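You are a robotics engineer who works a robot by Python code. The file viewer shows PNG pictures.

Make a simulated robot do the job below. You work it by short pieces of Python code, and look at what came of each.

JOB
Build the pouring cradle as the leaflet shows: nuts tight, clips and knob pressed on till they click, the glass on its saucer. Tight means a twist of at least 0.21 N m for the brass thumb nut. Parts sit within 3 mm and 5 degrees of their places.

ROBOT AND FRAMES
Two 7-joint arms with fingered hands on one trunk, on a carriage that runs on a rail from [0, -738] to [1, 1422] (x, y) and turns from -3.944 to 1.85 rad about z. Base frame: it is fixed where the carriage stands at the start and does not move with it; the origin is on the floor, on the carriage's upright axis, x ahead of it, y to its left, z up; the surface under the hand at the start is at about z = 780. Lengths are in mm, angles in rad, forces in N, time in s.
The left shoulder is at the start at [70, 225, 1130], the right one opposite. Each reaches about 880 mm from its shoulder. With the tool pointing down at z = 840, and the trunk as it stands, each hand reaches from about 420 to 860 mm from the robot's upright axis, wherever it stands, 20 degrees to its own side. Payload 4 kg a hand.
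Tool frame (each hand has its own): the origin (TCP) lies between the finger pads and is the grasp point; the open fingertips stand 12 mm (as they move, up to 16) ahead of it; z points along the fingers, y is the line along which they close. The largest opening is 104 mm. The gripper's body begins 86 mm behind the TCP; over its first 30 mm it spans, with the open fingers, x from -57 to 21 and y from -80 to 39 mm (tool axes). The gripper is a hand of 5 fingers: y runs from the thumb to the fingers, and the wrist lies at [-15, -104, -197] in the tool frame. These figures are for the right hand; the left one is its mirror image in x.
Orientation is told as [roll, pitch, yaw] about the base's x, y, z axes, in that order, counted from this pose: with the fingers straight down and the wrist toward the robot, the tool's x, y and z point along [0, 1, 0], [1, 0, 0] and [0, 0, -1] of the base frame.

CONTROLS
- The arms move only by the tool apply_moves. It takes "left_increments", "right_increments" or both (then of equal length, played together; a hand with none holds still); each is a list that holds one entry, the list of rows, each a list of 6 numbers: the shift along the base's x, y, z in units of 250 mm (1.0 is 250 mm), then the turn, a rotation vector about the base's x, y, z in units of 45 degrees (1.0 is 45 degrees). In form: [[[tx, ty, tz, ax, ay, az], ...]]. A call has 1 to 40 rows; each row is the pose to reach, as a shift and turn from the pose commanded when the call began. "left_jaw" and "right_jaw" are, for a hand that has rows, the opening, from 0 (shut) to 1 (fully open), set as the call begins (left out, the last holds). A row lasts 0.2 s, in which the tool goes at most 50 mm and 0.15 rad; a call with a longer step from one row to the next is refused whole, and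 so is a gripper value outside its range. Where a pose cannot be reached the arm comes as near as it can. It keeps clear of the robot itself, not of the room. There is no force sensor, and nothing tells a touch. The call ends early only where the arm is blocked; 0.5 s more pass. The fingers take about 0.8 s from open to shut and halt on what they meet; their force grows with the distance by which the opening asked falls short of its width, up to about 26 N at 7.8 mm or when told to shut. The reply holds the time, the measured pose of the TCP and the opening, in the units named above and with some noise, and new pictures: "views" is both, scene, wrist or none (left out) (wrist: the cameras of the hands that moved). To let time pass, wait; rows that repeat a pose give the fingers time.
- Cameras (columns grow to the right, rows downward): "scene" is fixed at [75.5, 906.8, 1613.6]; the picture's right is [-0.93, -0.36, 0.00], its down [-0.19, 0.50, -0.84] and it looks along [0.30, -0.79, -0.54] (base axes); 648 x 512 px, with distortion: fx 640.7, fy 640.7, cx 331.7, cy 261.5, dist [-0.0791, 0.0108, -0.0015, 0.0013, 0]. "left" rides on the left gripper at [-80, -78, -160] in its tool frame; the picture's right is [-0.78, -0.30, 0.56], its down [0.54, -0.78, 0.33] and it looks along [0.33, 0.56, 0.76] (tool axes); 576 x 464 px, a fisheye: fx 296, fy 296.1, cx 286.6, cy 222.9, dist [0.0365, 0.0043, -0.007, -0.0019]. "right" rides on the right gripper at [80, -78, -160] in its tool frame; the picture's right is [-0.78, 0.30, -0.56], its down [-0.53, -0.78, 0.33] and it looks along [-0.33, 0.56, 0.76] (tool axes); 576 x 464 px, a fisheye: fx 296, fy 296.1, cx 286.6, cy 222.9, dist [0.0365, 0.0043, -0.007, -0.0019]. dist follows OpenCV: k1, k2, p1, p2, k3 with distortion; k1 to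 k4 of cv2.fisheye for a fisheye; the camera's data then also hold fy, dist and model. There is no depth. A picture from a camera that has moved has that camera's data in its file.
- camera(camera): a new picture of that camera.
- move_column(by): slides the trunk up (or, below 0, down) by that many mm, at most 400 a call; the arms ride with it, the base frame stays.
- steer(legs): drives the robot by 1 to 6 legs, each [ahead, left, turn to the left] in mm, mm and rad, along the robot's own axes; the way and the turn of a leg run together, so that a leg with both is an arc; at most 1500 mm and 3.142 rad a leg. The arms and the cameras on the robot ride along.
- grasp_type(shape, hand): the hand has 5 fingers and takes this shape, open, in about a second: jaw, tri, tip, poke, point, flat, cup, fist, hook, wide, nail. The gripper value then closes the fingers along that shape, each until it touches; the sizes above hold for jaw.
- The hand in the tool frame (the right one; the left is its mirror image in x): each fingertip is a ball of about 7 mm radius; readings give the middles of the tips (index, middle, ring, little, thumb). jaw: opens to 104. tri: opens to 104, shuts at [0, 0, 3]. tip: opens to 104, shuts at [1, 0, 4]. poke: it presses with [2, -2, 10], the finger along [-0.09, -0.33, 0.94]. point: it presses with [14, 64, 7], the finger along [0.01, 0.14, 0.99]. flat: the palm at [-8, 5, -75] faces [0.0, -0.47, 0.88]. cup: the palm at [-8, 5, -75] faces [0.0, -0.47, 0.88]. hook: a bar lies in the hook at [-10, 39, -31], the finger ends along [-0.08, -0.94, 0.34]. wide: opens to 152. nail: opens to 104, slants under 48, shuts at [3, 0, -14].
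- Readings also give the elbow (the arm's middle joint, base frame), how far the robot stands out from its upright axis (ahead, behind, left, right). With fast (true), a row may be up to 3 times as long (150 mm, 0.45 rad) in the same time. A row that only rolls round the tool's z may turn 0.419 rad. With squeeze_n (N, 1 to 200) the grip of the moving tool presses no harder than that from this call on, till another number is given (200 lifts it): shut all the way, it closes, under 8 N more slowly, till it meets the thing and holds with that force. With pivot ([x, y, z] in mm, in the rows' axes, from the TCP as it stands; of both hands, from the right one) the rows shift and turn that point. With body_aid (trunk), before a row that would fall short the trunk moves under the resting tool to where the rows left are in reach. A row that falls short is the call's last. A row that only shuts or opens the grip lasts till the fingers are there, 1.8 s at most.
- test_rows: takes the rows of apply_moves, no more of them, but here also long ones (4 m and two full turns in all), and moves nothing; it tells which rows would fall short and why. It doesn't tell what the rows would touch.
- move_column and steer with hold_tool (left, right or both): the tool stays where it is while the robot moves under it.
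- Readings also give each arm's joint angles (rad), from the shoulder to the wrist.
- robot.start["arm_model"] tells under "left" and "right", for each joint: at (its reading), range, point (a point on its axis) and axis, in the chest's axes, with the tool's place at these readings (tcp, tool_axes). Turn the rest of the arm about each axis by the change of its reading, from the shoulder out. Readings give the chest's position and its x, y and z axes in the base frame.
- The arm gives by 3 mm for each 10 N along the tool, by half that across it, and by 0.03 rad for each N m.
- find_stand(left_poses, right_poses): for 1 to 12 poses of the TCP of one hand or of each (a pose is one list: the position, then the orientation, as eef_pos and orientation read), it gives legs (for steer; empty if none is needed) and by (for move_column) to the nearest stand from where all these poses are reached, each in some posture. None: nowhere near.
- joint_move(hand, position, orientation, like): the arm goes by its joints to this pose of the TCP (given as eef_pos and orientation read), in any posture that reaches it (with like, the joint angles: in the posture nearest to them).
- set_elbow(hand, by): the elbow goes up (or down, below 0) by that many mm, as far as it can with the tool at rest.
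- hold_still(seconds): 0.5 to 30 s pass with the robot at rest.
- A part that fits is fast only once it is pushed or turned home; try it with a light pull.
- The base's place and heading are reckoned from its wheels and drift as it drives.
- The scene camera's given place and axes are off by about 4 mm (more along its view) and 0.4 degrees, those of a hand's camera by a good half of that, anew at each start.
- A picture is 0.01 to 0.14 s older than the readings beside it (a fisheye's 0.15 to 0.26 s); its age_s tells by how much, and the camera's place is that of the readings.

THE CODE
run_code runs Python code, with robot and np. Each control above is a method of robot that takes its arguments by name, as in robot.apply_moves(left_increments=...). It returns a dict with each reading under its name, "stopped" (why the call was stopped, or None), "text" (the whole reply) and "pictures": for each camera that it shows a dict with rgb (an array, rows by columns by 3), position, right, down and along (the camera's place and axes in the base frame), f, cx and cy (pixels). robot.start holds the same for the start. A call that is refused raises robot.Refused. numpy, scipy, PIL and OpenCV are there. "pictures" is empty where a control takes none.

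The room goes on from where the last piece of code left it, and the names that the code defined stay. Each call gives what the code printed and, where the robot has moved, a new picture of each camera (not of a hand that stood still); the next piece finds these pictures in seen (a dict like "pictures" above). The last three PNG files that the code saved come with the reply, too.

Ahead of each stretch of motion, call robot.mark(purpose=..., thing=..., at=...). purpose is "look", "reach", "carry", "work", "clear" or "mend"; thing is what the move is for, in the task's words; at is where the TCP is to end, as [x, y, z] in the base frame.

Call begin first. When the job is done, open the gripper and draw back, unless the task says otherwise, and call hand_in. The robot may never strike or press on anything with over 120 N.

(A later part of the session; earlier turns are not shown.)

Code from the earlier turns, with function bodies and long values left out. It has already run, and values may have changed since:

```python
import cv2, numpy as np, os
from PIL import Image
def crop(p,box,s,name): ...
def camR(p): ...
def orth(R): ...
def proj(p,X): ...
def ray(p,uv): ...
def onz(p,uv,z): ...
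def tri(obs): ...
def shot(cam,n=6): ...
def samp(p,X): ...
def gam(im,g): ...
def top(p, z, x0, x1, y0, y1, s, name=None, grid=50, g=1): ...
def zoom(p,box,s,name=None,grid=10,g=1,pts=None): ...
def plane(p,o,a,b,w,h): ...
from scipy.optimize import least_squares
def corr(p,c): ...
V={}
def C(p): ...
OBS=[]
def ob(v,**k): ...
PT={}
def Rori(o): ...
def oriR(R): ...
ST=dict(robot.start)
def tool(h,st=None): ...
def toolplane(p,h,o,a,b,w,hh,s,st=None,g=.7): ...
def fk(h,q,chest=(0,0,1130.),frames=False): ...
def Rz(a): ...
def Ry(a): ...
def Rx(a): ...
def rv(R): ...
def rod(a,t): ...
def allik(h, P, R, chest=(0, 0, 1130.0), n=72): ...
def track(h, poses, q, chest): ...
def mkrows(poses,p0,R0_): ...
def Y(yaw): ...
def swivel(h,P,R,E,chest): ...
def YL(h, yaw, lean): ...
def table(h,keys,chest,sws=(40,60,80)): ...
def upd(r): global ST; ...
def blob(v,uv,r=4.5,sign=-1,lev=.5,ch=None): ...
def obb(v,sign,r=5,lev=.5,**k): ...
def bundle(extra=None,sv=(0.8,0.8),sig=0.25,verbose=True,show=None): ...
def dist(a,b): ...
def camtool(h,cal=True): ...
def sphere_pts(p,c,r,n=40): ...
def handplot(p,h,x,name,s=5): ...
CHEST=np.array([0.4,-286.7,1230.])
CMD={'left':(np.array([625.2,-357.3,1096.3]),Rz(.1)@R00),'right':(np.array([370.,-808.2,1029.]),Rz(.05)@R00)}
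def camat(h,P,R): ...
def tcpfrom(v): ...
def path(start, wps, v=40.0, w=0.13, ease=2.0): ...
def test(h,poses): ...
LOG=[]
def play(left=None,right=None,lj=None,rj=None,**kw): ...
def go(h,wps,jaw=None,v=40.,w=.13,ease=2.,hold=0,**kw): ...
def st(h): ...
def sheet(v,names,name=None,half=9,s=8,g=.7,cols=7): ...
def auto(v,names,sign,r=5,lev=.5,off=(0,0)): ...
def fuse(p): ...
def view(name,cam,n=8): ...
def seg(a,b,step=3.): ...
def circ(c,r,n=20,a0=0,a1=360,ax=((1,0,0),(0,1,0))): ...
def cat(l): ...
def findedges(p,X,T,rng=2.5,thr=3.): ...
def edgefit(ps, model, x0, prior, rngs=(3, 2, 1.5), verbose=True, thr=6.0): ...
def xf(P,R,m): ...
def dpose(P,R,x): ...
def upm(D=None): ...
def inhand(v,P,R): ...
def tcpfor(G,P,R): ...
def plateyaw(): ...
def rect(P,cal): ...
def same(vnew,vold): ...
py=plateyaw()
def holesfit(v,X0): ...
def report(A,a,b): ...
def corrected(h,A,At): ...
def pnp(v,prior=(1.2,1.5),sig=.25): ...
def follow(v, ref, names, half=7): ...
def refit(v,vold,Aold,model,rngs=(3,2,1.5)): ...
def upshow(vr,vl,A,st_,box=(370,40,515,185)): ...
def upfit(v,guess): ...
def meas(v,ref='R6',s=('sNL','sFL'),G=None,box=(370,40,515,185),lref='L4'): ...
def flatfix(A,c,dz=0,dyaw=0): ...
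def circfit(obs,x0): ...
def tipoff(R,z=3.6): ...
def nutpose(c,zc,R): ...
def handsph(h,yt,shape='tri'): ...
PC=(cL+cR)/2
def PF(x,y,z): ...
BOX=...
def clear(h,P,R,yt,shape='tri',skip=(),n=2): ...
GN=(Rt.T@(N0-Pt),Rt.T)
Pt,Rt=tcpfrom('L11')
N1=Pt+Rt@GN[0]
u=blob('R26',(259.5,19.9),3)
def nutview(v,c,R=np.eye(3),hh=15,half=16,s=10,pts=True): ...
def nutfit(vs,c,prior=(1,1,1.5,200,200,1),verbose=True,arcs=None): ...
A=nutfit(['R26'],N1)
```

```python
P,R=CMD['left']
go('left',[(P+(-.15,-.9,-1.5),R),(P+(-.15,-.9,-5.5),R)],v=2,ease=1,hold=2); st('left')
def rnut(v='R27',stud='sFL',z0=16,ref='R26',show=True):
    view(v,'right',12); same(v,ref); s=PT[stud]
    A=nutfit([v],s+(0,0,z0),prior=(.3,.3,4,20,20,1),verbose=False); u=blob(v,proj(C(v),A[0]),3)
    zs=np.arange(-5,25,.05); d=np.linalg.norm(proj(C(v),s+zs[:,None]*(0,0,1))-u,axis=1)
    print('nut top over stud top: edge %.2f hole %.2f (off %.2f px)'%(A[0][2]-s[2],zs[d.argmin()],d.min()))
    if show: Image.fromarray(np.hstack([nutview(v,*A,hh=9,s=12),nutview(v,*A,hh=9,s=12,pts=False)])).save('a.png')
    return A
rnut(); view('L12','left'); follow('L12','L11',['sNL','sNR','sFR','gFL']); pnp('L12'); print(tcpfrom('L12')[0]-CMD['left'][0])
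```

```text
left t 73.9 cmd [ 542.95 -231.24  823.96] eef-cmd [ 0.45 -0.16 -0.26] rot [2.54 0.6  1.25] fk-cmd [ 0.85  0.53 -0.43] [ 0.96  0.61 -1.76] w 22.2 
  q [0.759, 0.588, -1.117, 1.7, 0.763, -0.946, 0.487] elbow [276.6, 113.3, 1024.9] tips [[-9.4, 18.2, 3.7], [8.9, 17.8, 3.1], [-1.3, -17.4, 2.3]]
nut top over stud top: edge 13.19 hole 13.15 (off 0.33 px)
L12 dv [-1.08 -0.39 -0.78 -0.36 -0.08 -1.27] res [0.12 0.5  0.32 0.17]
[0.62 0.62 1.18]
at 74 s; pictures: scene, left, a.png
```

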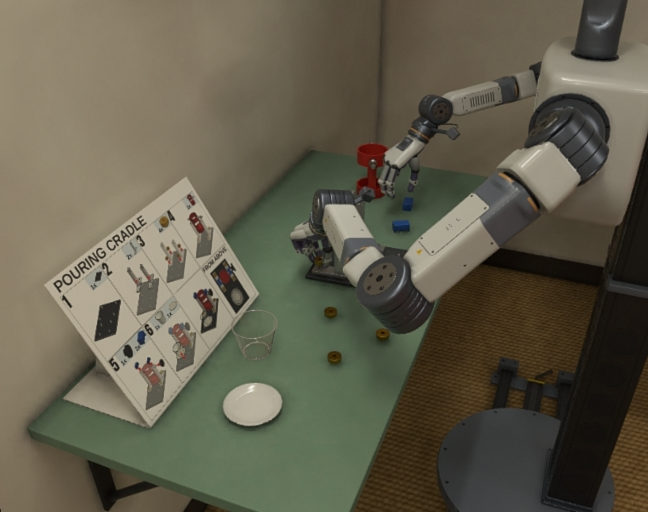

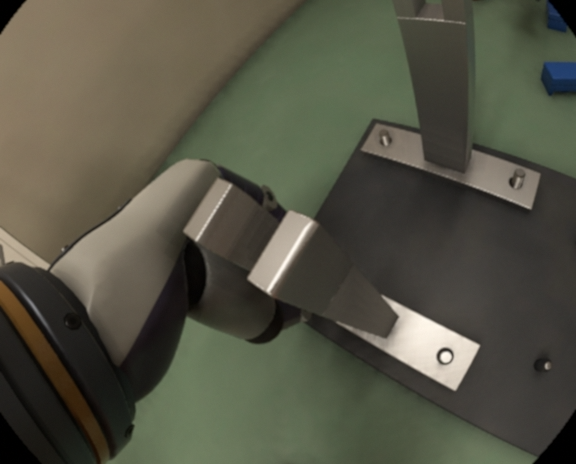

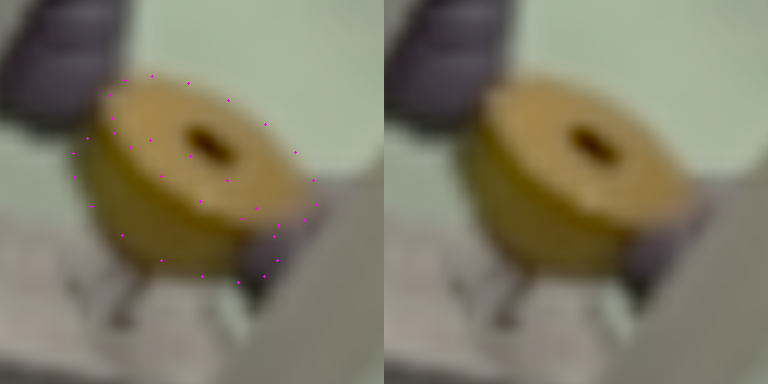

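```python
P,R=CMD['left']
go('left',[(P+(0,0,-3),R)],v=2,ease=1,hold=2); st('left')
rnut(); view('L12','left'); follow('L12','L11',['sNL','sNR','sFR','gFL']); pnp('L12'); print(tcpfrom('L12')[0]-CMD['left'][0])
```

```text
left t 75.0 cmd [ 542.95 -231.24  820.96] eef-cmd [ 0.35  1.04 -0.06] rot [2.54 0.6  1.25] fk-cmd [-0.26 -0.42 -0.21] [ 0.2   0.51 -1.86] w 22.6 
  q [0.754, 0.586, -1.119, 1.698, 0.757, -0.941, 0.489] elbow [275.7, 110.7, 1024.4] tips [[-7.7, 17.6, 4.3], [8.9, 17.8, 3.1], [-0.9, -17.3, 3.2]]
nut top over stud top: edge 19.03 hole 10.65 (off 1.13 px)
L12 dv [-0.91 -0.57 -1.12 -0.04  0.07 -0.68] res [0.15 0.42 0.18 0.19]
[0.19 0.36 1.44]
at 75 s; pictures: scene, a.png
```

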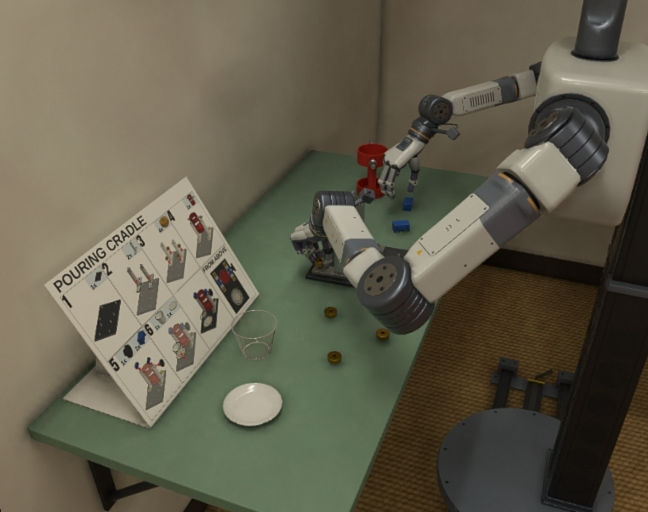

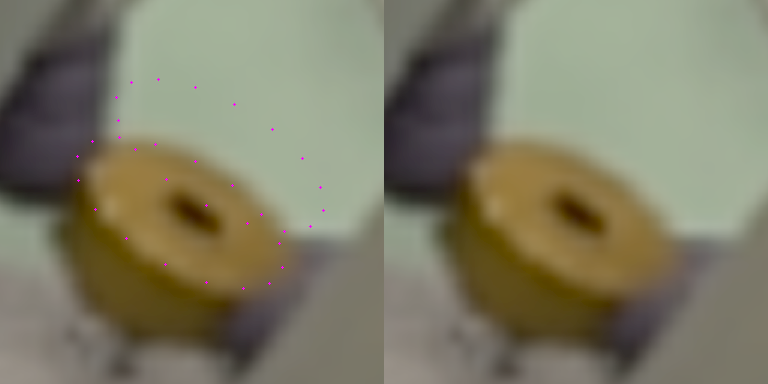

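```python
def nuth(v,stud,z0,rng=4,show=True):
    s=PT[stud]; p=C(v); zs=np.arange(z0-rng,z0+rng,.25); g=p['rgb'].astype(np.float32)[...,0]
    def val(X): U=proj(p,X).astype(np.float32); return cv2.remap(g,U[None,:,0],U[None,:,1],cv2.INTER_LINEAR).mean()
    sc=[val(circ(s+(0,0,z),8,16)[0])-val(circ(s+(0,0,z),2,8)[0]) for z in zs]; z=zs[int(np.argmax(sc))]
    mmpx=np.linalg.norm(s-p['position'])/296
    u=blob(v,proj(p,s+(0,0,z)),max(3,7.5/mmpx*.8)); zs=np.arange(-5,25,.02); d=np.linalg.norm(proj(p,s+zs[:,None]*(0,0,1))-u,axis=1); zh=zs[d.argmin()]
    A=nutfit([v],s+(0,0,zh),prior=(.3,.3,2,20,20,1),verbose=False)
    print('%s nut top over stud top: edge %.2f hole %.2f (off %.2f px)'%(v,A[0][2]-s[2],zh,d.min()))
    hf=int(24/mmpx)
    if show: return np.hstack([nutview(v,*A,hh=9,s=384/(2*hf),half=hf)[:380,:380],nutview(v,*A,hh=9,s=384/(2*hf),half=hf,pts=False)[:380,:380]])
    return zh
Image.fromarray(nuth('R27','sFL',11)).save('a.png')
```

```text
R27 nut top over stud top: edge 10.09 hole 9.80 (off 0.58 px)
at 75 s; pictures: a.png
```

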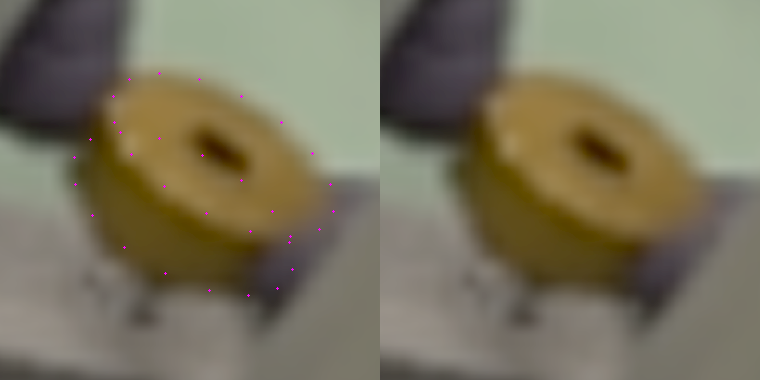

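```python
P,R=CMD['left']
go('left',[(P+(0,0,-4),R)],v=2,ease=1,hold=2); st('left')
view('R27','right',12); same('R27','R26'); Image.fromarray(nuth('R27','sFL',8)).save('a.png')
view('L12','left'); follow('L12','L11',['sNL','sNR','sFR','gFL']); pnp('L12'); print(tcpfrom('L12')[0]-CMD['left'][0])
```

```text
left t 76.1 cmd [ 542.95 -231.24  816.96] eef-cmd [1.05 0.54 0.34] rot [-0.22 -0.04  1.25] fk-cmd [-0.05 -0.13 -0.4 ] [ 1.76  1.91 -3.04] w 21.7 
  q [0.75, 0.583, -1.121, 1.688, 0.756, -0.934, 0.483] elbow [276.6, 107.4, 1023.5] tips [[-7.7, 17.6, 4.3], [9.6, 17.5, 2.7], [0.7, -18.2, 3.7]]
R27 nut top over stud top: edge 7.72 hole 7.64 (off 0.05 px)
L12 dv [-1.49 -0.9  -1.43 -0.31  0.04 -1.14] res [0.17 0.54 0.27 0.21]
[1.04 0.1  2.61]
at 76 s; pictures: scene, a.png
```

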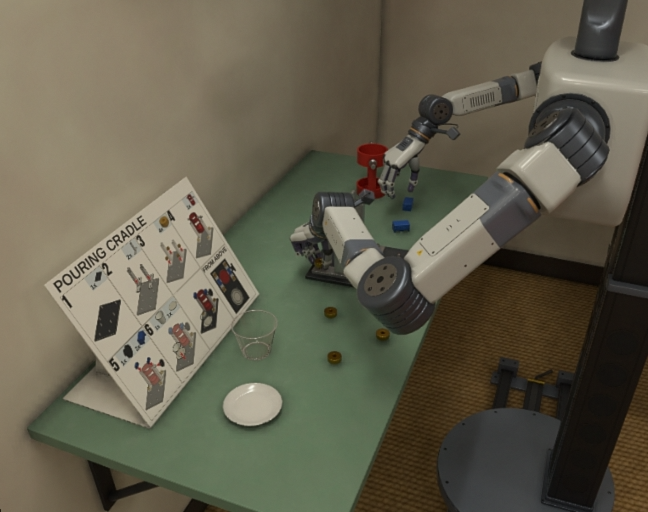

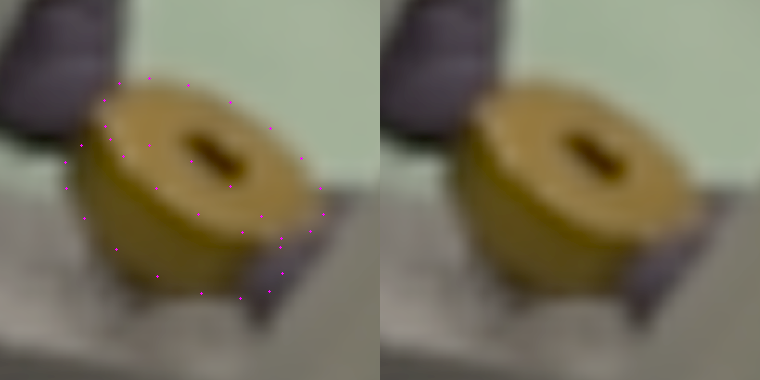

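```python
def arc(h,c,start,dang,dz=0,w=.145,ease=1.5,dxy=(0,0)):
    P,R=start; T=abs(np.radians(dang))/w; n=int(np.ceil(T+ease)); T=n-ease; out=[]
    for i in range(1,n+1):
        s=np.clip((i-ease*np.linspace(0,1,11))/T,0,1).mean() if i<n else 1.
        Q=Rz(dang*s); c3=np.array([c[0],c[1],0]); out.append((c3+Q@(P-c3)+np.array([dxy[0],dxy[1],dz])*s,Q@R))
    return out
P,R=CMD['left']; cN=P+R@GN[0]; print(cN-PT['sFL'])
ps=arc('left',cN,CMD['left'],-96,dz=-.3); print(len(ps),test('left',ps))
robot.mark(purpose='work',thing='brass thumb nut 1',at=list(ps[-1][0]))
play(left=ps+[ps[-1]]); st('left')
view('R27','right',12); same('R27','R26'); Image.fromarray(nuth('R27','sFL',7)).save('a.png')
view('L13','left'); zoom(C('L13'),(250,215,370,335),6,'b.png',g=.7,pts=np.vstack([PT['sFL'],circ(PT['sFL']+(0,0,7),13.5)[0]]))
```

```text
[-0.15 -0.9   6.  ]
14 every row is in reach
left t 79.6 cmd [ 545.53 -230.72  816.66] eef-cmd [-0.63 -1.38  1.44] rot [2.26 4.78 4.76] fk-cmd [ 0.85 -0.68  0.1 ] [1.49 1.93 2.75] w 21.7 
  q [1.082, 0.178, -1.239, 0.785, 1.7, -1.593, -1.662] elbow [372.6, -22.2, 1075.2] tips [[-8.9, 17.8, 3.5], [8.4, 17.6, 2.9], [-0.1, -17.2, 2.7]]
R27 nut top over stud top: edge 6.39 hole 9.22 (off 5.15 px)
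at 80 s; pictures: scene, left, a.png, b.png
```

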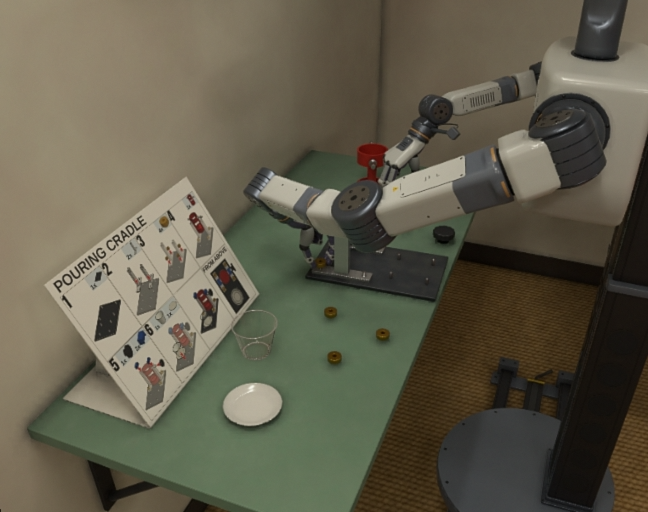

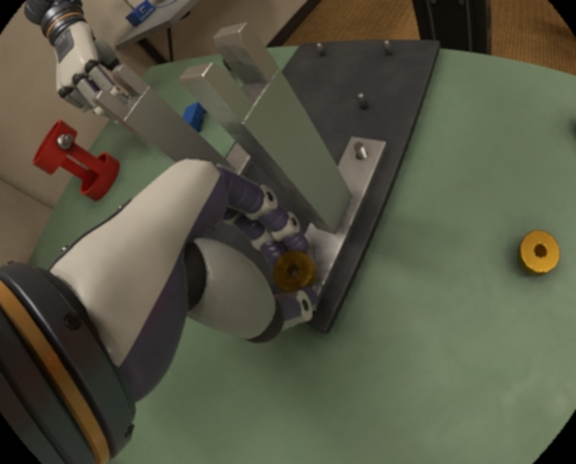

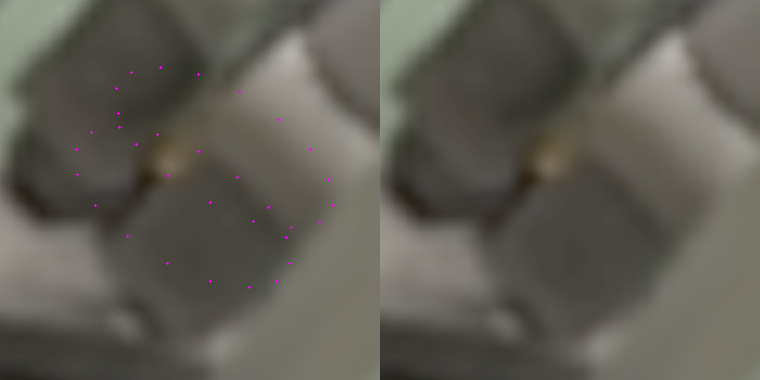

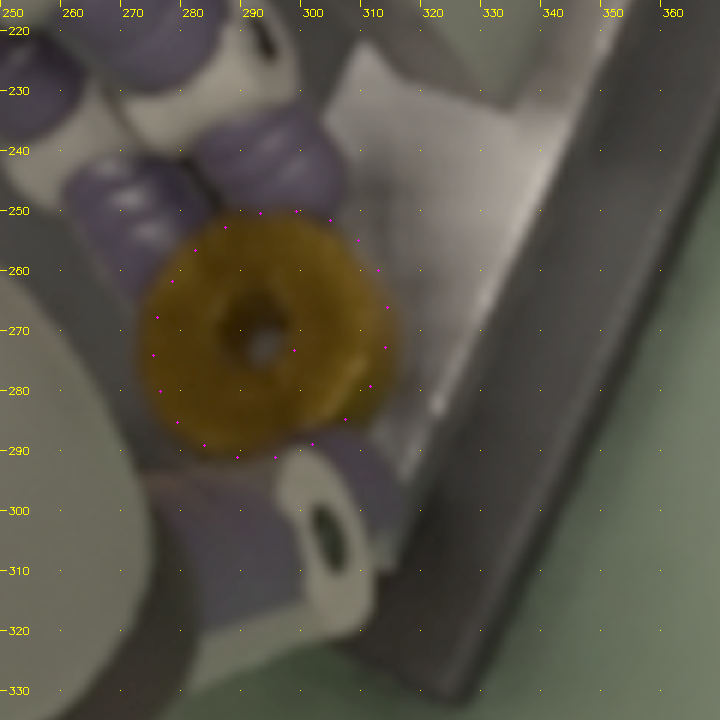

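```python
ps=arc('left',cN,CMD['left'],96,dz=.8)
play(left=[CMD['left']]+ps,lj=33/102); st('left')
view('R27','right',12); same('R27','R26'); Image.fromarray(nuth('R27','sFL',7)).save('a.png')
```

```text
left t 83.8 cmd [ 542.95 -231.24  817.46] eef-cmd [ 1.35 -0.96 -0.16] rot [-2.65 -2.06  4.25] fk-cmd [ 1.56 -0.35  0.37] [-2.95 -3.44  2.78] w 33.7 
  q [0.791, 0.599, -1.178, 1.689, 0.761, -0.902, 0.527] elbow [281.7, 113.2, 1030.4] tips [[-9.2, 23.6, 4.5], [9.4, 24.1, 3.7], [0.8, -24.4, 3.4]]
R27 nut top over stud top: edge 7.38 hole 7.30 (off 0.37 px)
at 84 s; pictures: scene, left, a.png
```

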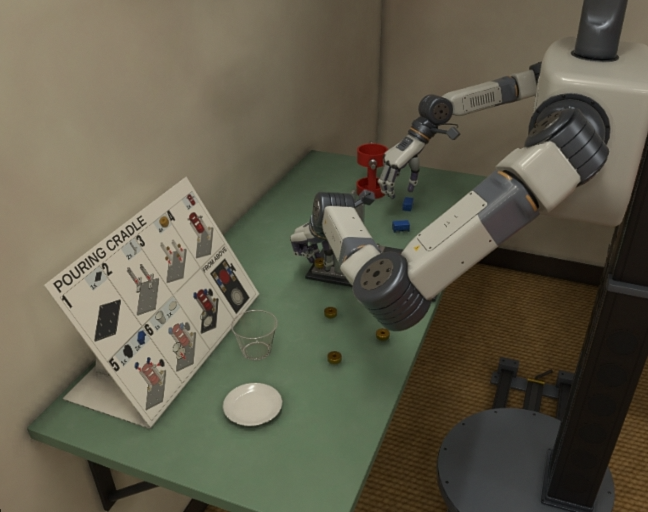

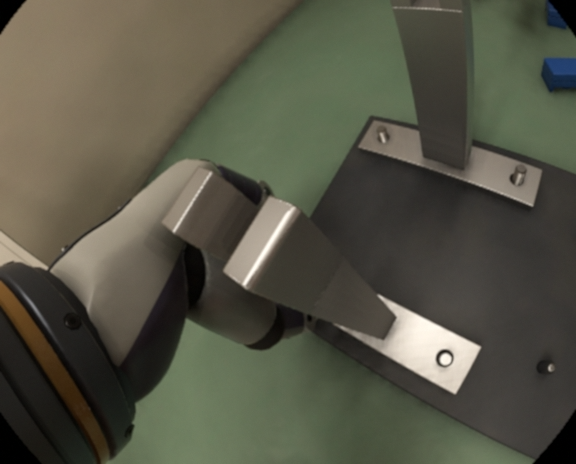

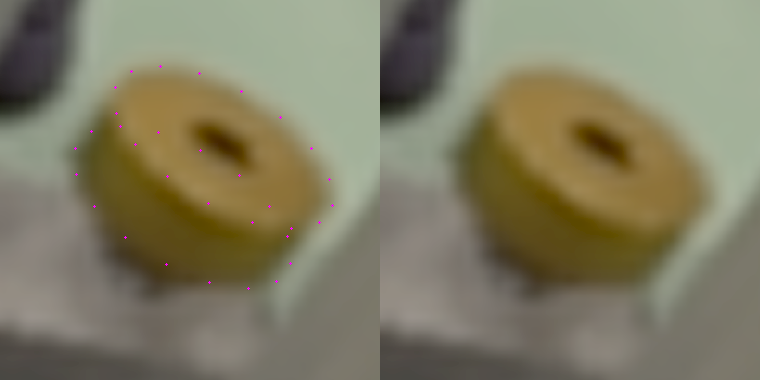

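```python
def errs(h='left'):
    c,Rc=CMD[h]; P,R=tool(h); Pf,Rf=fk(h,ST[h+'_joint angles'],CHEST)
    return (P+Pf)/2-c,1e3*rv(R@Rc.T)[2],1e3*rv(Rf@Rc.T)[2]
def stroke(c,ang,grip=19,dz=-.35,hold=0,h='left'):
    ps=arc(h,c,CMD[h],-ang,dz=dz); play(**{h:[CMD[h]]+ps+[ps[-1]]*hold,h[0]+'j':grip/102}); e=errs(h)
    print('t%.0f stroke: dpos %s yaw %.1f %.1f w %.1f'%(ST['t'],e[0].round(1),e[1],e[2],ST[h+'_width']),[np.round(ST[h+'_fingertips'][i][0],1) for i in (0,1,4)] and '',end=' | ')
    return e
def back(c,ang,op=33,dz=0,h='left'):
    ps=arc(h,c,CMD[h],ang,dz=dz); play(**{h:[CMD[h]]+ps,h[0]+'j':op/102})
def height(stud,z,ref='R26',n=10):
    view('Rh','right',n); same('Rh',ref); return nuth('Rh',stud,z,rng=2.5,show=False)
hz=7.3
for i in range(7):
    stroke(cN,96); back(cN,96); hz=height('sFL',hz-.3)
st('left')
```

```text
t88 stroke: dpos [-0.4  0.1  0.2] yaw 1.8 1.1 w 21.5  | Rh nut top over stud top: edge 7.22 hole 7.06 (off 0.38 px)
t96 stroke: dpos [ 0.2 -0.6  0.3] yaw 3.8 2.9 w 22.2  | Rh nut top over stud top: edge 6.88 hole 6.74 (off 0.40 px)
t104 stroke: dpos [-0.7 -0.9  0.2] yaw 4.8 1.5 w 21.6  | Rh nut top over stud top: edge 6.58 hole 6.40 (off 0.44 px)
t112 stroke: dpos [-0.5 -0.5 -0. ] yaw 0.8 0.2 w 22.4  | Rh nut top over stud top: edge 6.29 hole 6.06 (off 0.42 px)
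t120 stroke: dpos [-0.4 -0.7 -0.9] yaw 2.8 1.2 w 22.6  | Rh nut top over stud top: edge 6.04 hole 5.88 (off 0.44 px)
t128 stroke: dpos [-0.7 -0.4 -0.8] yaw -1.2 -2.5 w 22.6  | Rh nut top over stud top: edge 5.83 hole 5.64 (off 0.48 px)
t136 stroke: dpos [-0.  -0.2  0.7] yaw 4.8 2.0 w 21.0  | Rh nut top over stud top: edge 5.29 hole 5.24 (off 0.29 px)
left t 140.0 cmd [ 542.95 -231.24  815.01] eef-cmd [-0.25 -0.26 -0.31] rot [1.89 3.36 3.25] fk-cmd [-0.8  -0.52  0.08] [ 0.44  5.63 -0.4 ] w 33.0 
  q [1.159, 0.639, -1.688, 1.686, 0.812, -0.675, 0.841] elbow [330.2, 125.8, 1112.9] tips [[-8.7, 24.2, 3.8], [9.1, 23.9, 3.3], [0.1, -25.3, 3.9]]
at 140 s; pictures: scene, left
```

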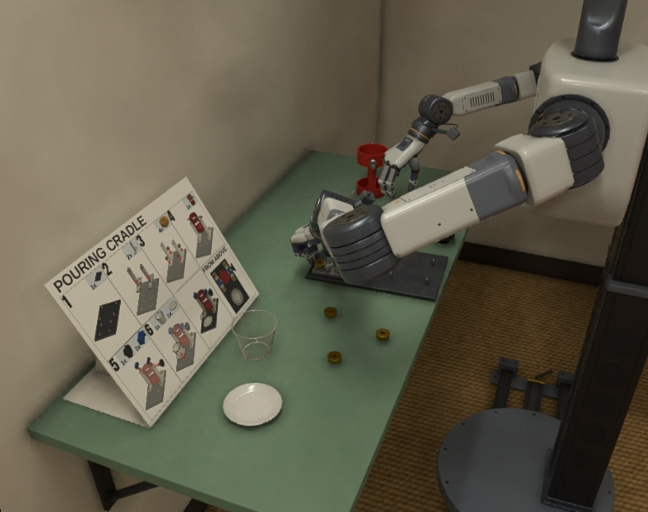

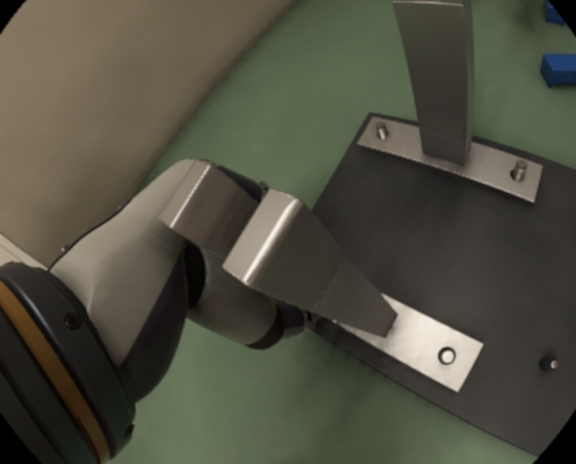

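```python
def stroke(c,ang,grip=19,dz=-.3,hold=0,h='left'):
    ps=arc(h,c,CMD[h],-ang,dz=dz); play(**{h:[CMD[h]]+ps+[ps[-1]]*hold,h[0]+'j':grip/102}); e=errs(h)
    print('t%.0f dpos %s yaw %.1f %.1f w %.1f'%(ST['t'],e[0].round(1),e[1],e[2],ST[h+'_width']),'tipx',[ST[h+'_fingertips'][i][0] for i in (0,1,4)],'elb',round(ST[h+'_elbow'][2]),end=' | ')
    return e
for i in range(10):
    e=stroke(cN,96)
    if (e[1]+e[2])/2>7: break
    back(cN,96); h2=height('sFL',hz-.3); 
    if hz-h2<.1: hz=h2; break
    hz=h2
st('left')
```

```text
t144 dpos [-0.7  0.2 -2.3] yaw 5.8 0.7 w 23.5 tipx [-8.6, 9.3, 0.5] elb 1107 | Rh nut top over stud top: edge 4.93 hole 4.86 (off 0.48 px)
t152 dpos [-0.2 -0.6 -0.7] yaw -2.2 -2.2 w 21.9 tipx [-9.6, 7.7, 0.0] elb 1113 | Rh nut top over stud top: edge 4.78 hole 4.62 (off 0.38 px)
t160 dpos [-0.2 -0.2  0.7] yaw -4.2 -6.1 w 23.1 tipx [-8.3, 9.2, 0.0] elb 1121 | Rh nut top over stud top: edge 4.32 hole 4.24 (off 0.61 px)
t168 dpos [ 0.2 -0.3 -0.6] yaw 0.8 -0.2 w 20.7 tipx [-9.0, 9.4, -0.6] elb 1120 | Rh nut top over stud top: edge 4.11 hole 3.94 (off 0.54 px)
t177 dpos [ 1.  -0.1 -0.3] yaw -1.2 1.6 w 19.9 tipx [-8.8, 8.7, 0.0] elb 1122 | Rh nut top over stud top: edge 3.88 hole 3.78 (off 0.46 px)
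t185 dpos [ 0.  -0.8 -0.2] yaw -1.2 -1.2 w 21.7 tipx [-9.0, 9.5, 0.8] elb 1120 | Rh nut top over stud top: edge 3.55 hole 3.22 (off 0.43 px)
t194 dpos [ 0.5 -0.5  0. ] yaw -4.2 -5.4 w 22.0 tipx [-9.4, 9.0, -0.1] elb 1120 | Rh nut top over stud top: edge 3.31 hole 3.36 (off 0.47 px)
left t 197.7 cmd [ 542.95 -231.24  812.91] eef-cmd [ 0.05 -1.06 -0.11] rot [-0.54  1.34  3.25] fk-cmd [-0.24 -0.51 -3.62] [-1.67  2.4   0.39] w 33.1 
  q [1.326, 0.599, -1.937, 1.674, 0.77, -0.55, 1.042] elbow [350.9, 114.2, 1156.3] tips [[-9.0, 24.2, 4.0], [8.3, 23.9, 4.4], [0.0, -25.0, 2.6]]
at 198 s; pictures: scene
```

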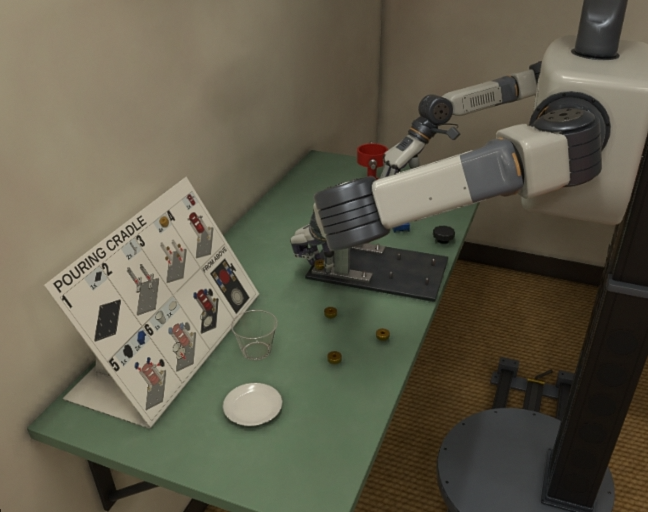

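```python
print(ST['chest position'],ST['trunk travel left (down, up)'],[l[0]['chest position'][2] for l in LOG[-34::2]])
def height(stud,z,ref='R26',n=14,lm=('gFL','gFR','gNL','gNR'),show=False):
    view('Rh','right',n); same('Rh',ref); follow('Rh',ref,lm)
    d=np.mean([np.array([o[2] for o in OBS if o[:2]==('Rh',k)][0])-[o[2] for o in OBS if o[:2]==(ref,k)][0] for k in lm],0)
    V['Rh']['cx']+=d[0]; V['Rh']['cy']+=d[1]
    s=PT[stud]; p=C('Rh'); zs=np.arange(z-2,z+2,.25); g=p['rgb'].astype(np.float32)[...,0]
    def val(X): U=proj(p,X).astype(np.float32); return cv2.remap(g,U[None,:,0],U[None,:,1],cv2.INTER_LINEAR).mean()
    z1=zs[int(np.argmax([val(circ(s+(0,0,k),8,16)[0])-val(circ(s+(0,0,k),2,8)[0]) for k in zs]))]
    A=nutfit(['Rh'],s+(0,0,z1),prior=(.3,.3,2,20,20,1),verbose=False); hh=A[0][2]-s[2]
    print('h %.2f (hole %.2f) cam shift %s'%(hh,z1,d.round(2)))
    if show:
        hf=int(26/(np.linalg.norm(s-p['position'])/296)); Image.fromarray(np.hstack([nutview('Rh',*A,hh=9,s=384/(2*hf),half=hf)[:380,:380],nutview('Rh',*A,hh=9,s=384/(2*hf),half=hf,pts=False)[:380,:380]])).save('a.png')
    return hh
hz=height('sFL',3.3)
for i in range(4):
    e=stroke(cN,96)
    if (e[1]+e[2])/2>6: break
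    back(cN,96); h2=height('sFL',hz-.3,show=True)
    if hz-h2<.08: hz=h2; break
    hz=h2
```

```text
[0.6, -287.0, 1233.2] [-725.0, 215.0] [1230.4, 1230.4, 1230.4, 1229.1, 1230.3, 1230.7, 1229.8, 1230.6, 1230.5, 1229.2, 1233.2, 1228.7, 1226.6, 1231.4, 1230.0, 1231.6, 1228.1]
h 2.75 (hole 2.80) cam shift [ 0.09 -0.3 ]
t202 dpos [ 0.4 -0.1 -0.7] yaw 2.8 1.0 w 21.7 tipx [-8.9, 8.9, -0.6] elb 1118 | h 2.80 (hole 2.70) cam shift [-0.1   0.17]
at 206 s; pictures: scene, a.png
```

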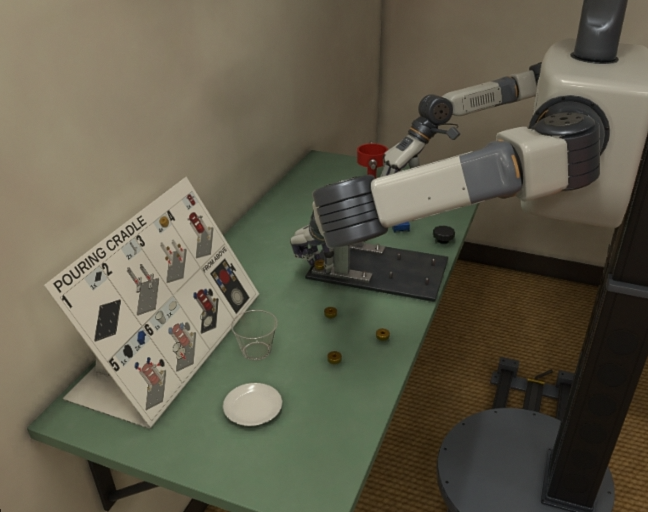

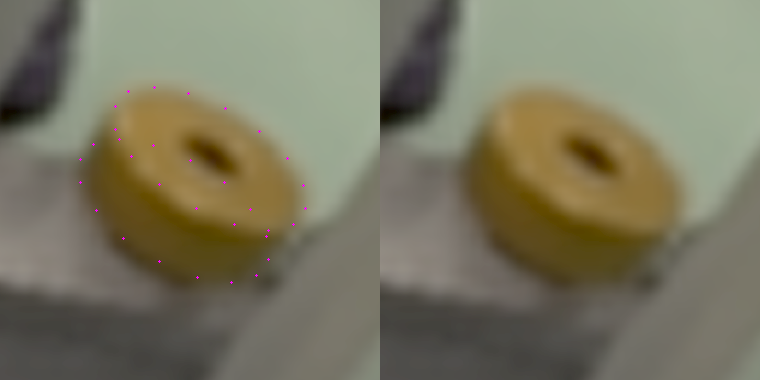

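```python
def nutzoom(v,name=None,s=5): return zoom(C(v),(250,215,350,335),s,name,g=.55,grid=20)
e=stroke(cN,96,hold=1); view('L14','left')
Image.fromarray(np.hstack([nutzoom('L13'),nutzoom('L14')])).save('a.png')
```

```text
t210 dpos [ 0.6 -1.3  0.6] yaw 2.8 2.4 w 22.5 tipx [-8.5, 9.5, -2.0] elb 1123 |
at 210 s; pictures: scene, left, a.png
```

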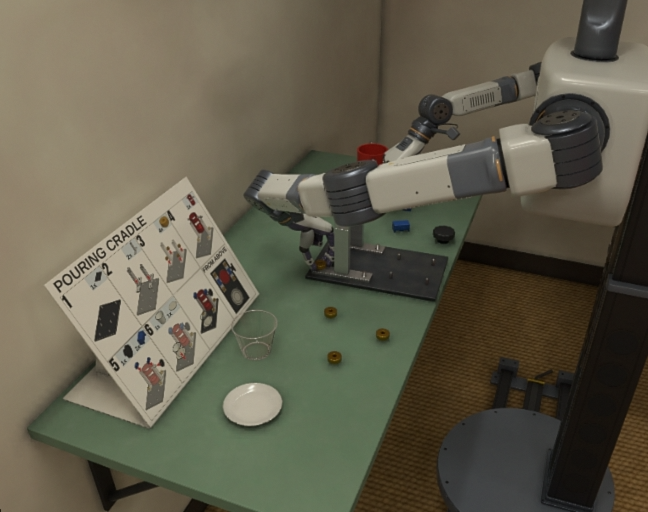

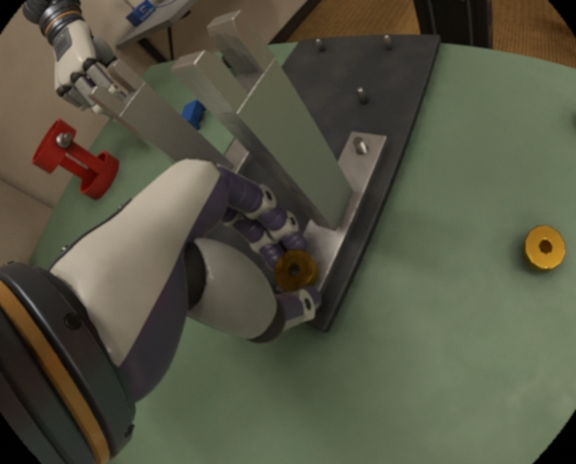

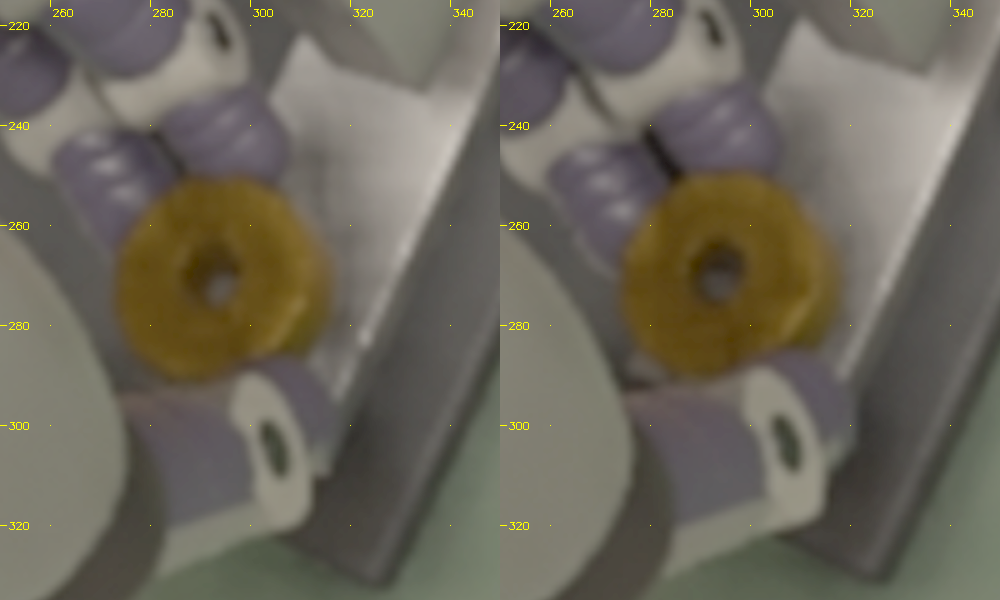

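```python
def camdelta(va,vb,verbose=True):
    # small motion of the hand between two views, from the static background
    a,b=V[va],V[vb]; h=a['cam']; pa=C(va)
    ga=cv2.cvtColor(a['rgb'],cv2.COLOR_RGB2GRAY); gb=cv2.cvtColor(b['rgb'],cv2.COLOR_RGB2GRAY)
    m=np.full(ga.shape,255,np.uint8); poly=np.array([(0,250),(50,255),(170,145),(215,145),(275,170),(325,235),(335,330),(290,360),(200,345),(150,420),(110,464),(0,464)])
    if h=='right': poly[:,0]=573-poly[:,0]; poly[:,1]+=6
    cv2.fillPoly(m,[poly],0); yy,xx=np.mgrid[:464,:576]; m[np.hypot(xx-287,yy-223)>325]=0
    q=cv2.goodFeaturesToTrack(ga,150,.01,8,mask=m,blockSize=5)
    q2,ok,_=cv2.calcOpticalFlowPyrLK(ga,gb,q,None,winSize=(11,11),maxLevel=2); q=q[ok[:,0]==1,0]; q2=q2[ok[:,0]==1,0]
    r=ray(pa,q); t=np.where(r[:,2]<-.02,(795-pa['position'][2])/np.minimum(r[:,2],-.02),3000); Xw=pa['position']+r*t[:,None]
    off=(Xw[:,0]<268)|(Xw[:,0]>850)|(Xw[:,1]>400)|(Xw[:,1]<-890); t=np.where(off,np.minimum(np.where(r[:,2]<-.02,-pa['position'][2]/np.minimum(r[:,2],-.02),3000),2500),t); Xw=pa['position']+r*t[:,None]
    Pt,Rt=tcpfrom(va)
    def f(x): return np.r_[(proj(camat(h,*dpose(Pt,Rt,x)),Xw)-q2).ravel()/.15,x[:3]/3]
    s=least_squares(f,np.zeros(6),loss='cauchy')
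    if verbose: print('hand moved',s.x[:3],'turned mrad',s.x[3:],'n',len(q),'med %.2f'%(np.median(np.abs(s.fun))*.15))
    return s.x
def release(va,op=33,h='left'):
    e0=errs(h); play(**{h:[CMD[h]]*3,h[0]+'j':op/102}); e1=errs(h); view('Lr',h)
    x=camdelta(va,'Lr'); print('readings: yaw %.1f %.1f -> %.1f %.1f; twist %.2f N m'%(e0[1],e0[2],e1[1],e1[2],-x[5]/30)); return x
release('L14')
```

```text
hand moved [-0.89  2.23  0.02] turned mrad [ 4.16  3.33 -1.18] n 149 med 0.17
readings: yaw 2.8 2.4 -> 2.8 1.6; twist 0.04 N m
at 212 s; pictures: scene, left
```

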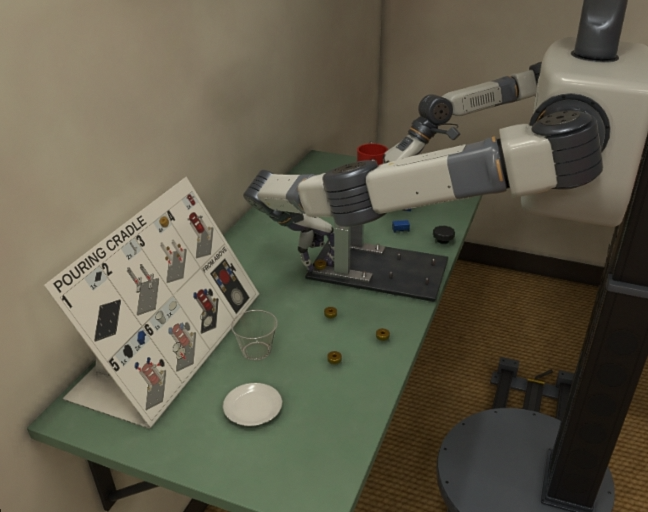

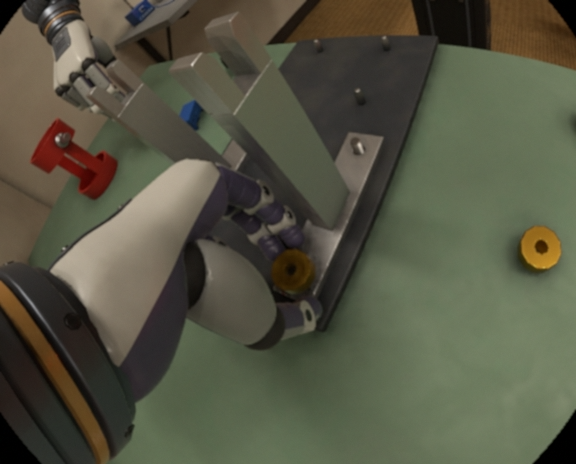

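```python
def phase(v,stud,zt,name=None):
    p=C(v); c=PT[stud]+(0,0,zt); g=p['rgb'].astype(np.float32); yel=g[...,0]-g[...,2]
    # centre on the hole
    c=onz(p,blob(v,proj(p,c),9,-1,ch=0),c[2])
    th=np.radians(np.arange(0,360,2.)); rr=np.arange(10.5,17,.05)
    for it in range(3):
        X=c+np.stack([np.cos(th)[:,None]*rr,np.sin(th)[:,None]*rr,0*th[:,None]*rr],-1); U=proj(p,X).astype(np.float32)
        I=cv2.remap(yel,U[...,0],U[...,1],cv2.INTER_CUBIC); ins=I[:,:12].mean(1); out=I[:,-12:].mean(1)
        ok=(ins-out>.6*np.median(ins))&(out<.3*ins); r=rr[0]+.05*np.clip((I-out[:,None])/(ins-out+1e-6)[:,None],0,1).sum(1)
        toc=p['position'][:2]-c[:2]; ok&=(np.cos(th)*toc[0]+np.sin(th)*toc[1])/np.linalg.norm(toc)<.25
        A=np.c_[np.ones_like(th),np.cos(th),np.sin(th),np.cos(2*th),np.sin(2*th),np.cos(12*th),np.sin(12*th)]
        k=least_squares(lambda k:np.r_[(A@k-r)[ok]/.08,k[1:5]/1.],np.r_[13.7,np.zeros(6)],loss='cauchy').x
    ph=np.degrees(np.arctan2(k[6],k[5]))/12%30
    print('%s phase %.1f amp %.2f r %.2f n %d'%(v,ph,np.hypot(k[5],k[6]),k[0],ok.sum()))
    return ph,top(p,c[2],c[0]-20,c[0]+20,c[1]-20,c[1]+20,8,grid=0,g=.5)
view('La','left',24); pa=phase('La','sFL',2.5)
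back(cN,45); stroke(cN,45,grip=14,dz=0,hold=1); view('L14','left'); release('L14')
view('Lb','left',24); pb=phase('Lb','sFL',2.5)
Image.fromarray(np.hstack([pa[1],pb[1],nutzoom('L14',s=8/3)[:320]])).save('a.png')
```

```text
La phase 12.5 amp 0.13 r 13.74 n 105
t216 dpos [-1.2 -0.5  0.8] yaw 4.8 2.4 w 18.8 tipx [-9.8, 9.4, -4.9] elb 1124 | hand moved [ 1.63  0.39 -0.28] turned mrad [ 3.16 -2.03 -0.12] n 138 med 0.24
readings: yaw 4.8 2.4 -> 0.8 -0.7; twist 0.00 N m
Lb phase 4.0 amp 0.12 r 13.53 n 104
at 218 s; pictures: scene, a.png
```

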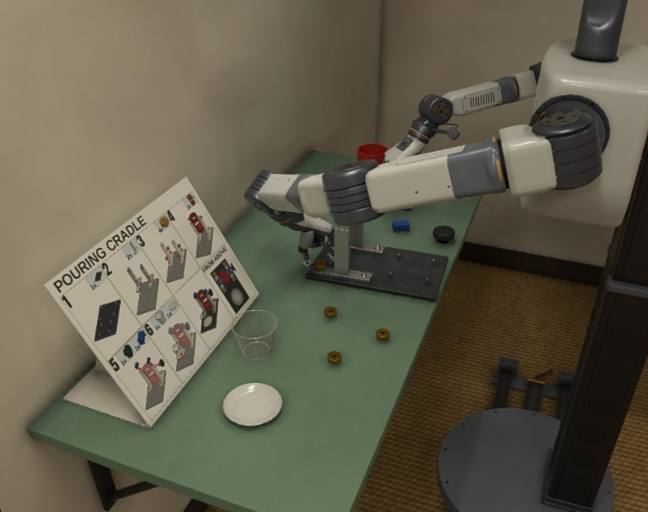

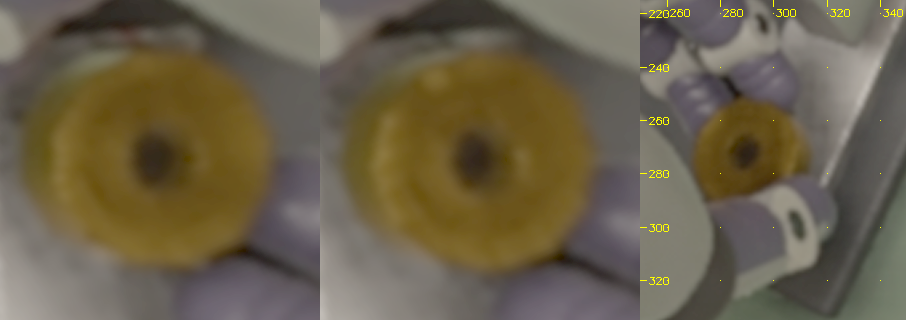

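```python
def depth(p,uv):
    r=ray(p,uv); o=p['position']; ol=Rz(-py)@(o-PC); rl=r@Rz(py); t=np.full(len(r),2500.); 
    tf=np.where(r[:,2]<-.01,-o[2]/np.minimum(r[:,2],-.01),9e9); t=np.minimum(t,tf)
    tt=np.where(r[:,2]<-.01,(784-o[2])/np.minimum(r[:,2],-.01),9e9); Xw=o+r*tt[:,None]
    on=(Xw[:,0]>268)&(Xw[:,0]<850)&(Xw[:,1]<400)&(Xw[:,1]>-890); t=np.where(on,tt,t)
    for k,(c,hs) in BOX.items():
        if k=='table': continue
        hs=np.array(hs)+1.5; a=(np.array(c)-hs-ol)/rl; b=(np.array(c)+hs-ol)/rl; t0=np.minimum(a,b).max(1); t1=np.maximum(a,b).min(1)
        t=np.where((t0<t1)&(t0>0),np.minimum(t,t0),t)
    return o+r*t[:,None],t
def camdelta(va,vb,verbose=True,name=None):
    a,b=V[va],V[vb]; h=a['cam']; pa=C(va)
    ga=cv2.cvtColor(gam(a['rgb'],.7),cv2.COLOR_RGB2GRAY); gb=cv2.cvtColor(gam(b['rgb'],.7),cv2.COLOR_RGB2GRAY)
    gb=np.clip(gb*(ga[:,400:].mean()/gb[:,400:].mean()),0,255).astype(np.uint8)
    m=np.full(ga.shape,255,np.uint8); poly=np.array([(0,250),(50,255),(170,145),(215,145),(275,170),(325,235),(335,330),(290,360),(200,345),(150,420),(110,464),(0,464)])
    if h=='right': poly[:,0]=573-poly[:,0]; poly[:,1]+=6
    cv2.fillPoly(m,[poly],0); yy,xx=np.mgrid[:464,:576]; m[np.hypot(xx-287,yy-223)>325]=0; m[:8]=0; m[-8:]=0; m[:,:8]=0; m[:,-8:]=0
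    q=cv2.goodFeaturesToTrack(ga,120,.02,7,mask=m,blockSize=5)
    q2,ok,_=cv2.calcOpticalFlowPyrLK(ga,gb,q,None,winSize=(11,11),maxLevel=2); q=q[ok[:,0]==1,0]; q2=q2[ok[:,0]==1,0]
    Xw,t=depth(pa,q); Pt,Rt=tcpfrom(va)
    def f(x): return np.r_[(proj(camat(h,*dpose(Pt,Rt,x)),Xw)-q2).ravel()/.12,x[:3]/3]
    s=least_squares(f,np.zeros(6),loss='soft_l1'); s=least_squares(f,s.x,loss='cauchy'); sd=np.sqrt(np.diag(np.linalg.inv(s.jac.T@s.jac)))
    if verbose: print('hand moved',s.x[:3],'turned mrad',s.x[3:],'sd',sd[3:],'n',len(q),'med %.2f'%(np.median(np.abs(s.fun))*.12))
    if name:
        im=cv2.resize(a['rgb'],None,fx=2,fy=2); e=s.fun[:-3].reshape(-1,2)*.12
        for u,d,w in zip(q,q2-q,e): cv2.line(im,tuple((2*u).astype(int)),tuple((2*u+10*d).astype(int)),(0,255,255)); cv2.line(im,tuple((2*u).astype(int)),tuple((2*u+20*w).astype(int)),(255,0,255))
        Image.fromarray(im).save(name)
    return s.x
camdelta('L14','Lr',name='a.png'); camdelta('La','Lb')
for l in LOG[-5:]:
    r=l[0]; c,Rc=l[1]['left']; P,R=tool('left',r); Pf,Rf=fk('left',r['left_joint angles'],CHEST)
    print(r['t'],r['left_joint angles'],P-c,1e3*rv(R@Rc.T),Pf-c,1e3*rv(Rf@Rc.T),[r['left_fingertips'][i] for i in (0,1,4)])
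```

```text
hand moved [ 1.63  0.36 -0.1 ] turned mrad [ 3.2  -2.63 -0.29] sd [0.12 0.21 0.09] n 120 med 0.17
hand moved [-0.26 -0.54 -0.37] turned mrad [-0.05 -4.62 -2.97] sd [0.11 0.18 0.1 ] n 120 med 0.15
209.8 [1.251, 0.192, -1.712, 0.778, 2.142, -1.412, -1.737] [ 0.57 -0.78  0.89] [-2.65 -1.53  2.78] [ 0.66 -1.76  0.34] [-5.97 -1.04  2.42] [[-8.5, 18.0, 3.6], [9.5, 16.2, 3.0], [-2.0, -17.7, 3.4]]
211.6 [1.251, 0.194, -1.712, 0.778, 2.138, -1.417, -1.735] [ 0.47  0.12 -0.71] [ 2.17 -0.22  2.77] [0.35 0.71 0.17] [0.05 1.45 1.63] [[-7.9, 24.4, 4.1], [9.0, 24.6, 3.9], [-0.5, -23.6, 3.2]]
213.6 [1.267, 0.494, -1.78, 1.269, 2.077, -0.785, -0.962] [-1.81 -0.21 -0.51] [-0.29  1.14 -3.63] [-0.76 -0.29 -3.16] [ 0.43  1.62 -5.17] [[-7.9, 24.4, 4.1], [9.0, 24.6, 3.9], [-0.5, -23.6, 3.2]]
216.5 [1.26, 0.202, -1.733, 0.798, 2.159, -1.401, -1.733] [-1.13 -0.88  0.69] [-2.82 -0.13  4.77] [-1.32 -0.04  0.87] [-4.16 -0.44  2.45] [[-9.8, 15.1, 4.1], [9.4, 17.0, 3.4], [-4.9, -17.2, 3.1]]
218.2 [1.262, 0.199, -1.735, 0.794, 2.157, -1.403, -1.735] [-0.83  0.32 -0.71] [ 1.12 -3.2   0.77] [-0.35  0.27  1.18] [-0.71 -3.06 -0.73] [[-9.2, 23.0, 4.7], [8.9, 23.0, 4.2], [0.5, -24.8, 2.5]]
at 218 s; pictures: a.png
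```

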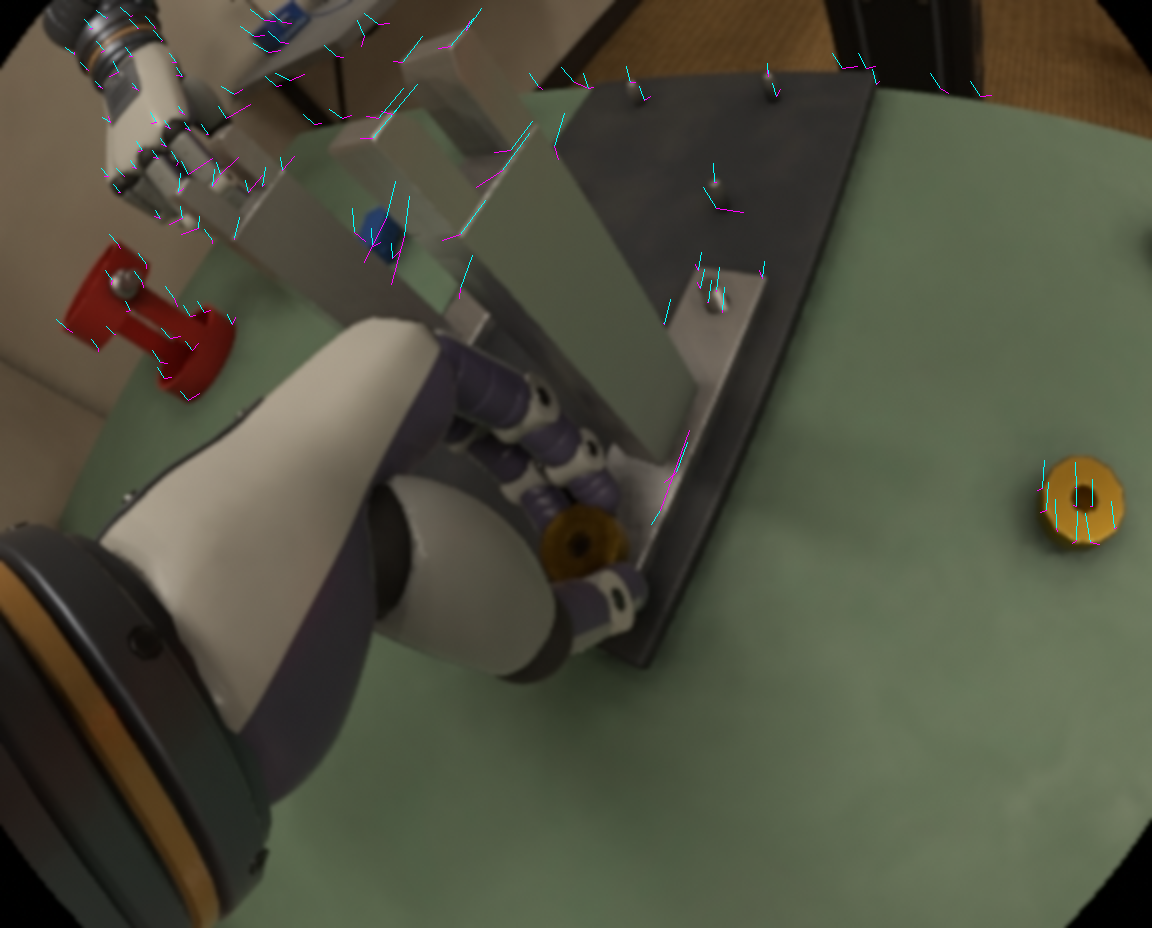

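```python
def tipinfo(h='left'): return 'w %.1f tips %s dpos %s'%(ST[h+'_width'],[ST[h+'_fingertips'][i][:2] for i in (0,1,4)],errs(h)[0].round(1))
back(cN,45); view('La','left',24); ims=[phase('La','sFL',2.5)[1]]; z2=[nutzoom('La',s=3.2)]; print(tipinfo())
for k in range(3):
    ps=arc('left',cN,CMD['left'],-15,ease=1); play(left=([CMD['left']] if k==0 else [])+ps+[ps[-1]],lj=19/102)
    view('Lb','left',24); ims.append(phase('Lb','sFL',2.5)[1]); z2.append(nutzoom('Lb',s=3.2)); print(tipinfo())
Image.fromarray(np.vstack([np.hstack(ims),np.hstack(z2)])).save('a.png')
```

```text
La phase 6.6 amp 0.11 r 13.58 n 105
w 34.1 tips [[-9.2, 23.0], [8.9, 23.0], [0.5, -24.8]] dpos [-0.8  0.8 -1.5]
Lb phase 3.9 amp 0.14 r 13.63 n 99
w 23.8 tips [[-8.8, 18.0], [8.7, 18.1], [-1.3, -17.6]] dpos [-0.9  0.1 -1. ]
Lb phase 22.9 amp 0.08 r 13.72 n 92
w 22.0 tips [[-8.8, 18.0], [8.9, 16.6], [-1.3, -17.6]] dpos [ 0.6 -0.5  0.5]
Lb phase 23.7 amp 0.16 r 14.08 n 94
w 22.4 tips [[-8.7, 16.1], [8.2, 18.9], [-1.8, -18.6]] dpos [-1.6  0.1 -0.1]
at 225 s; pictures: scene, left, a.png
```

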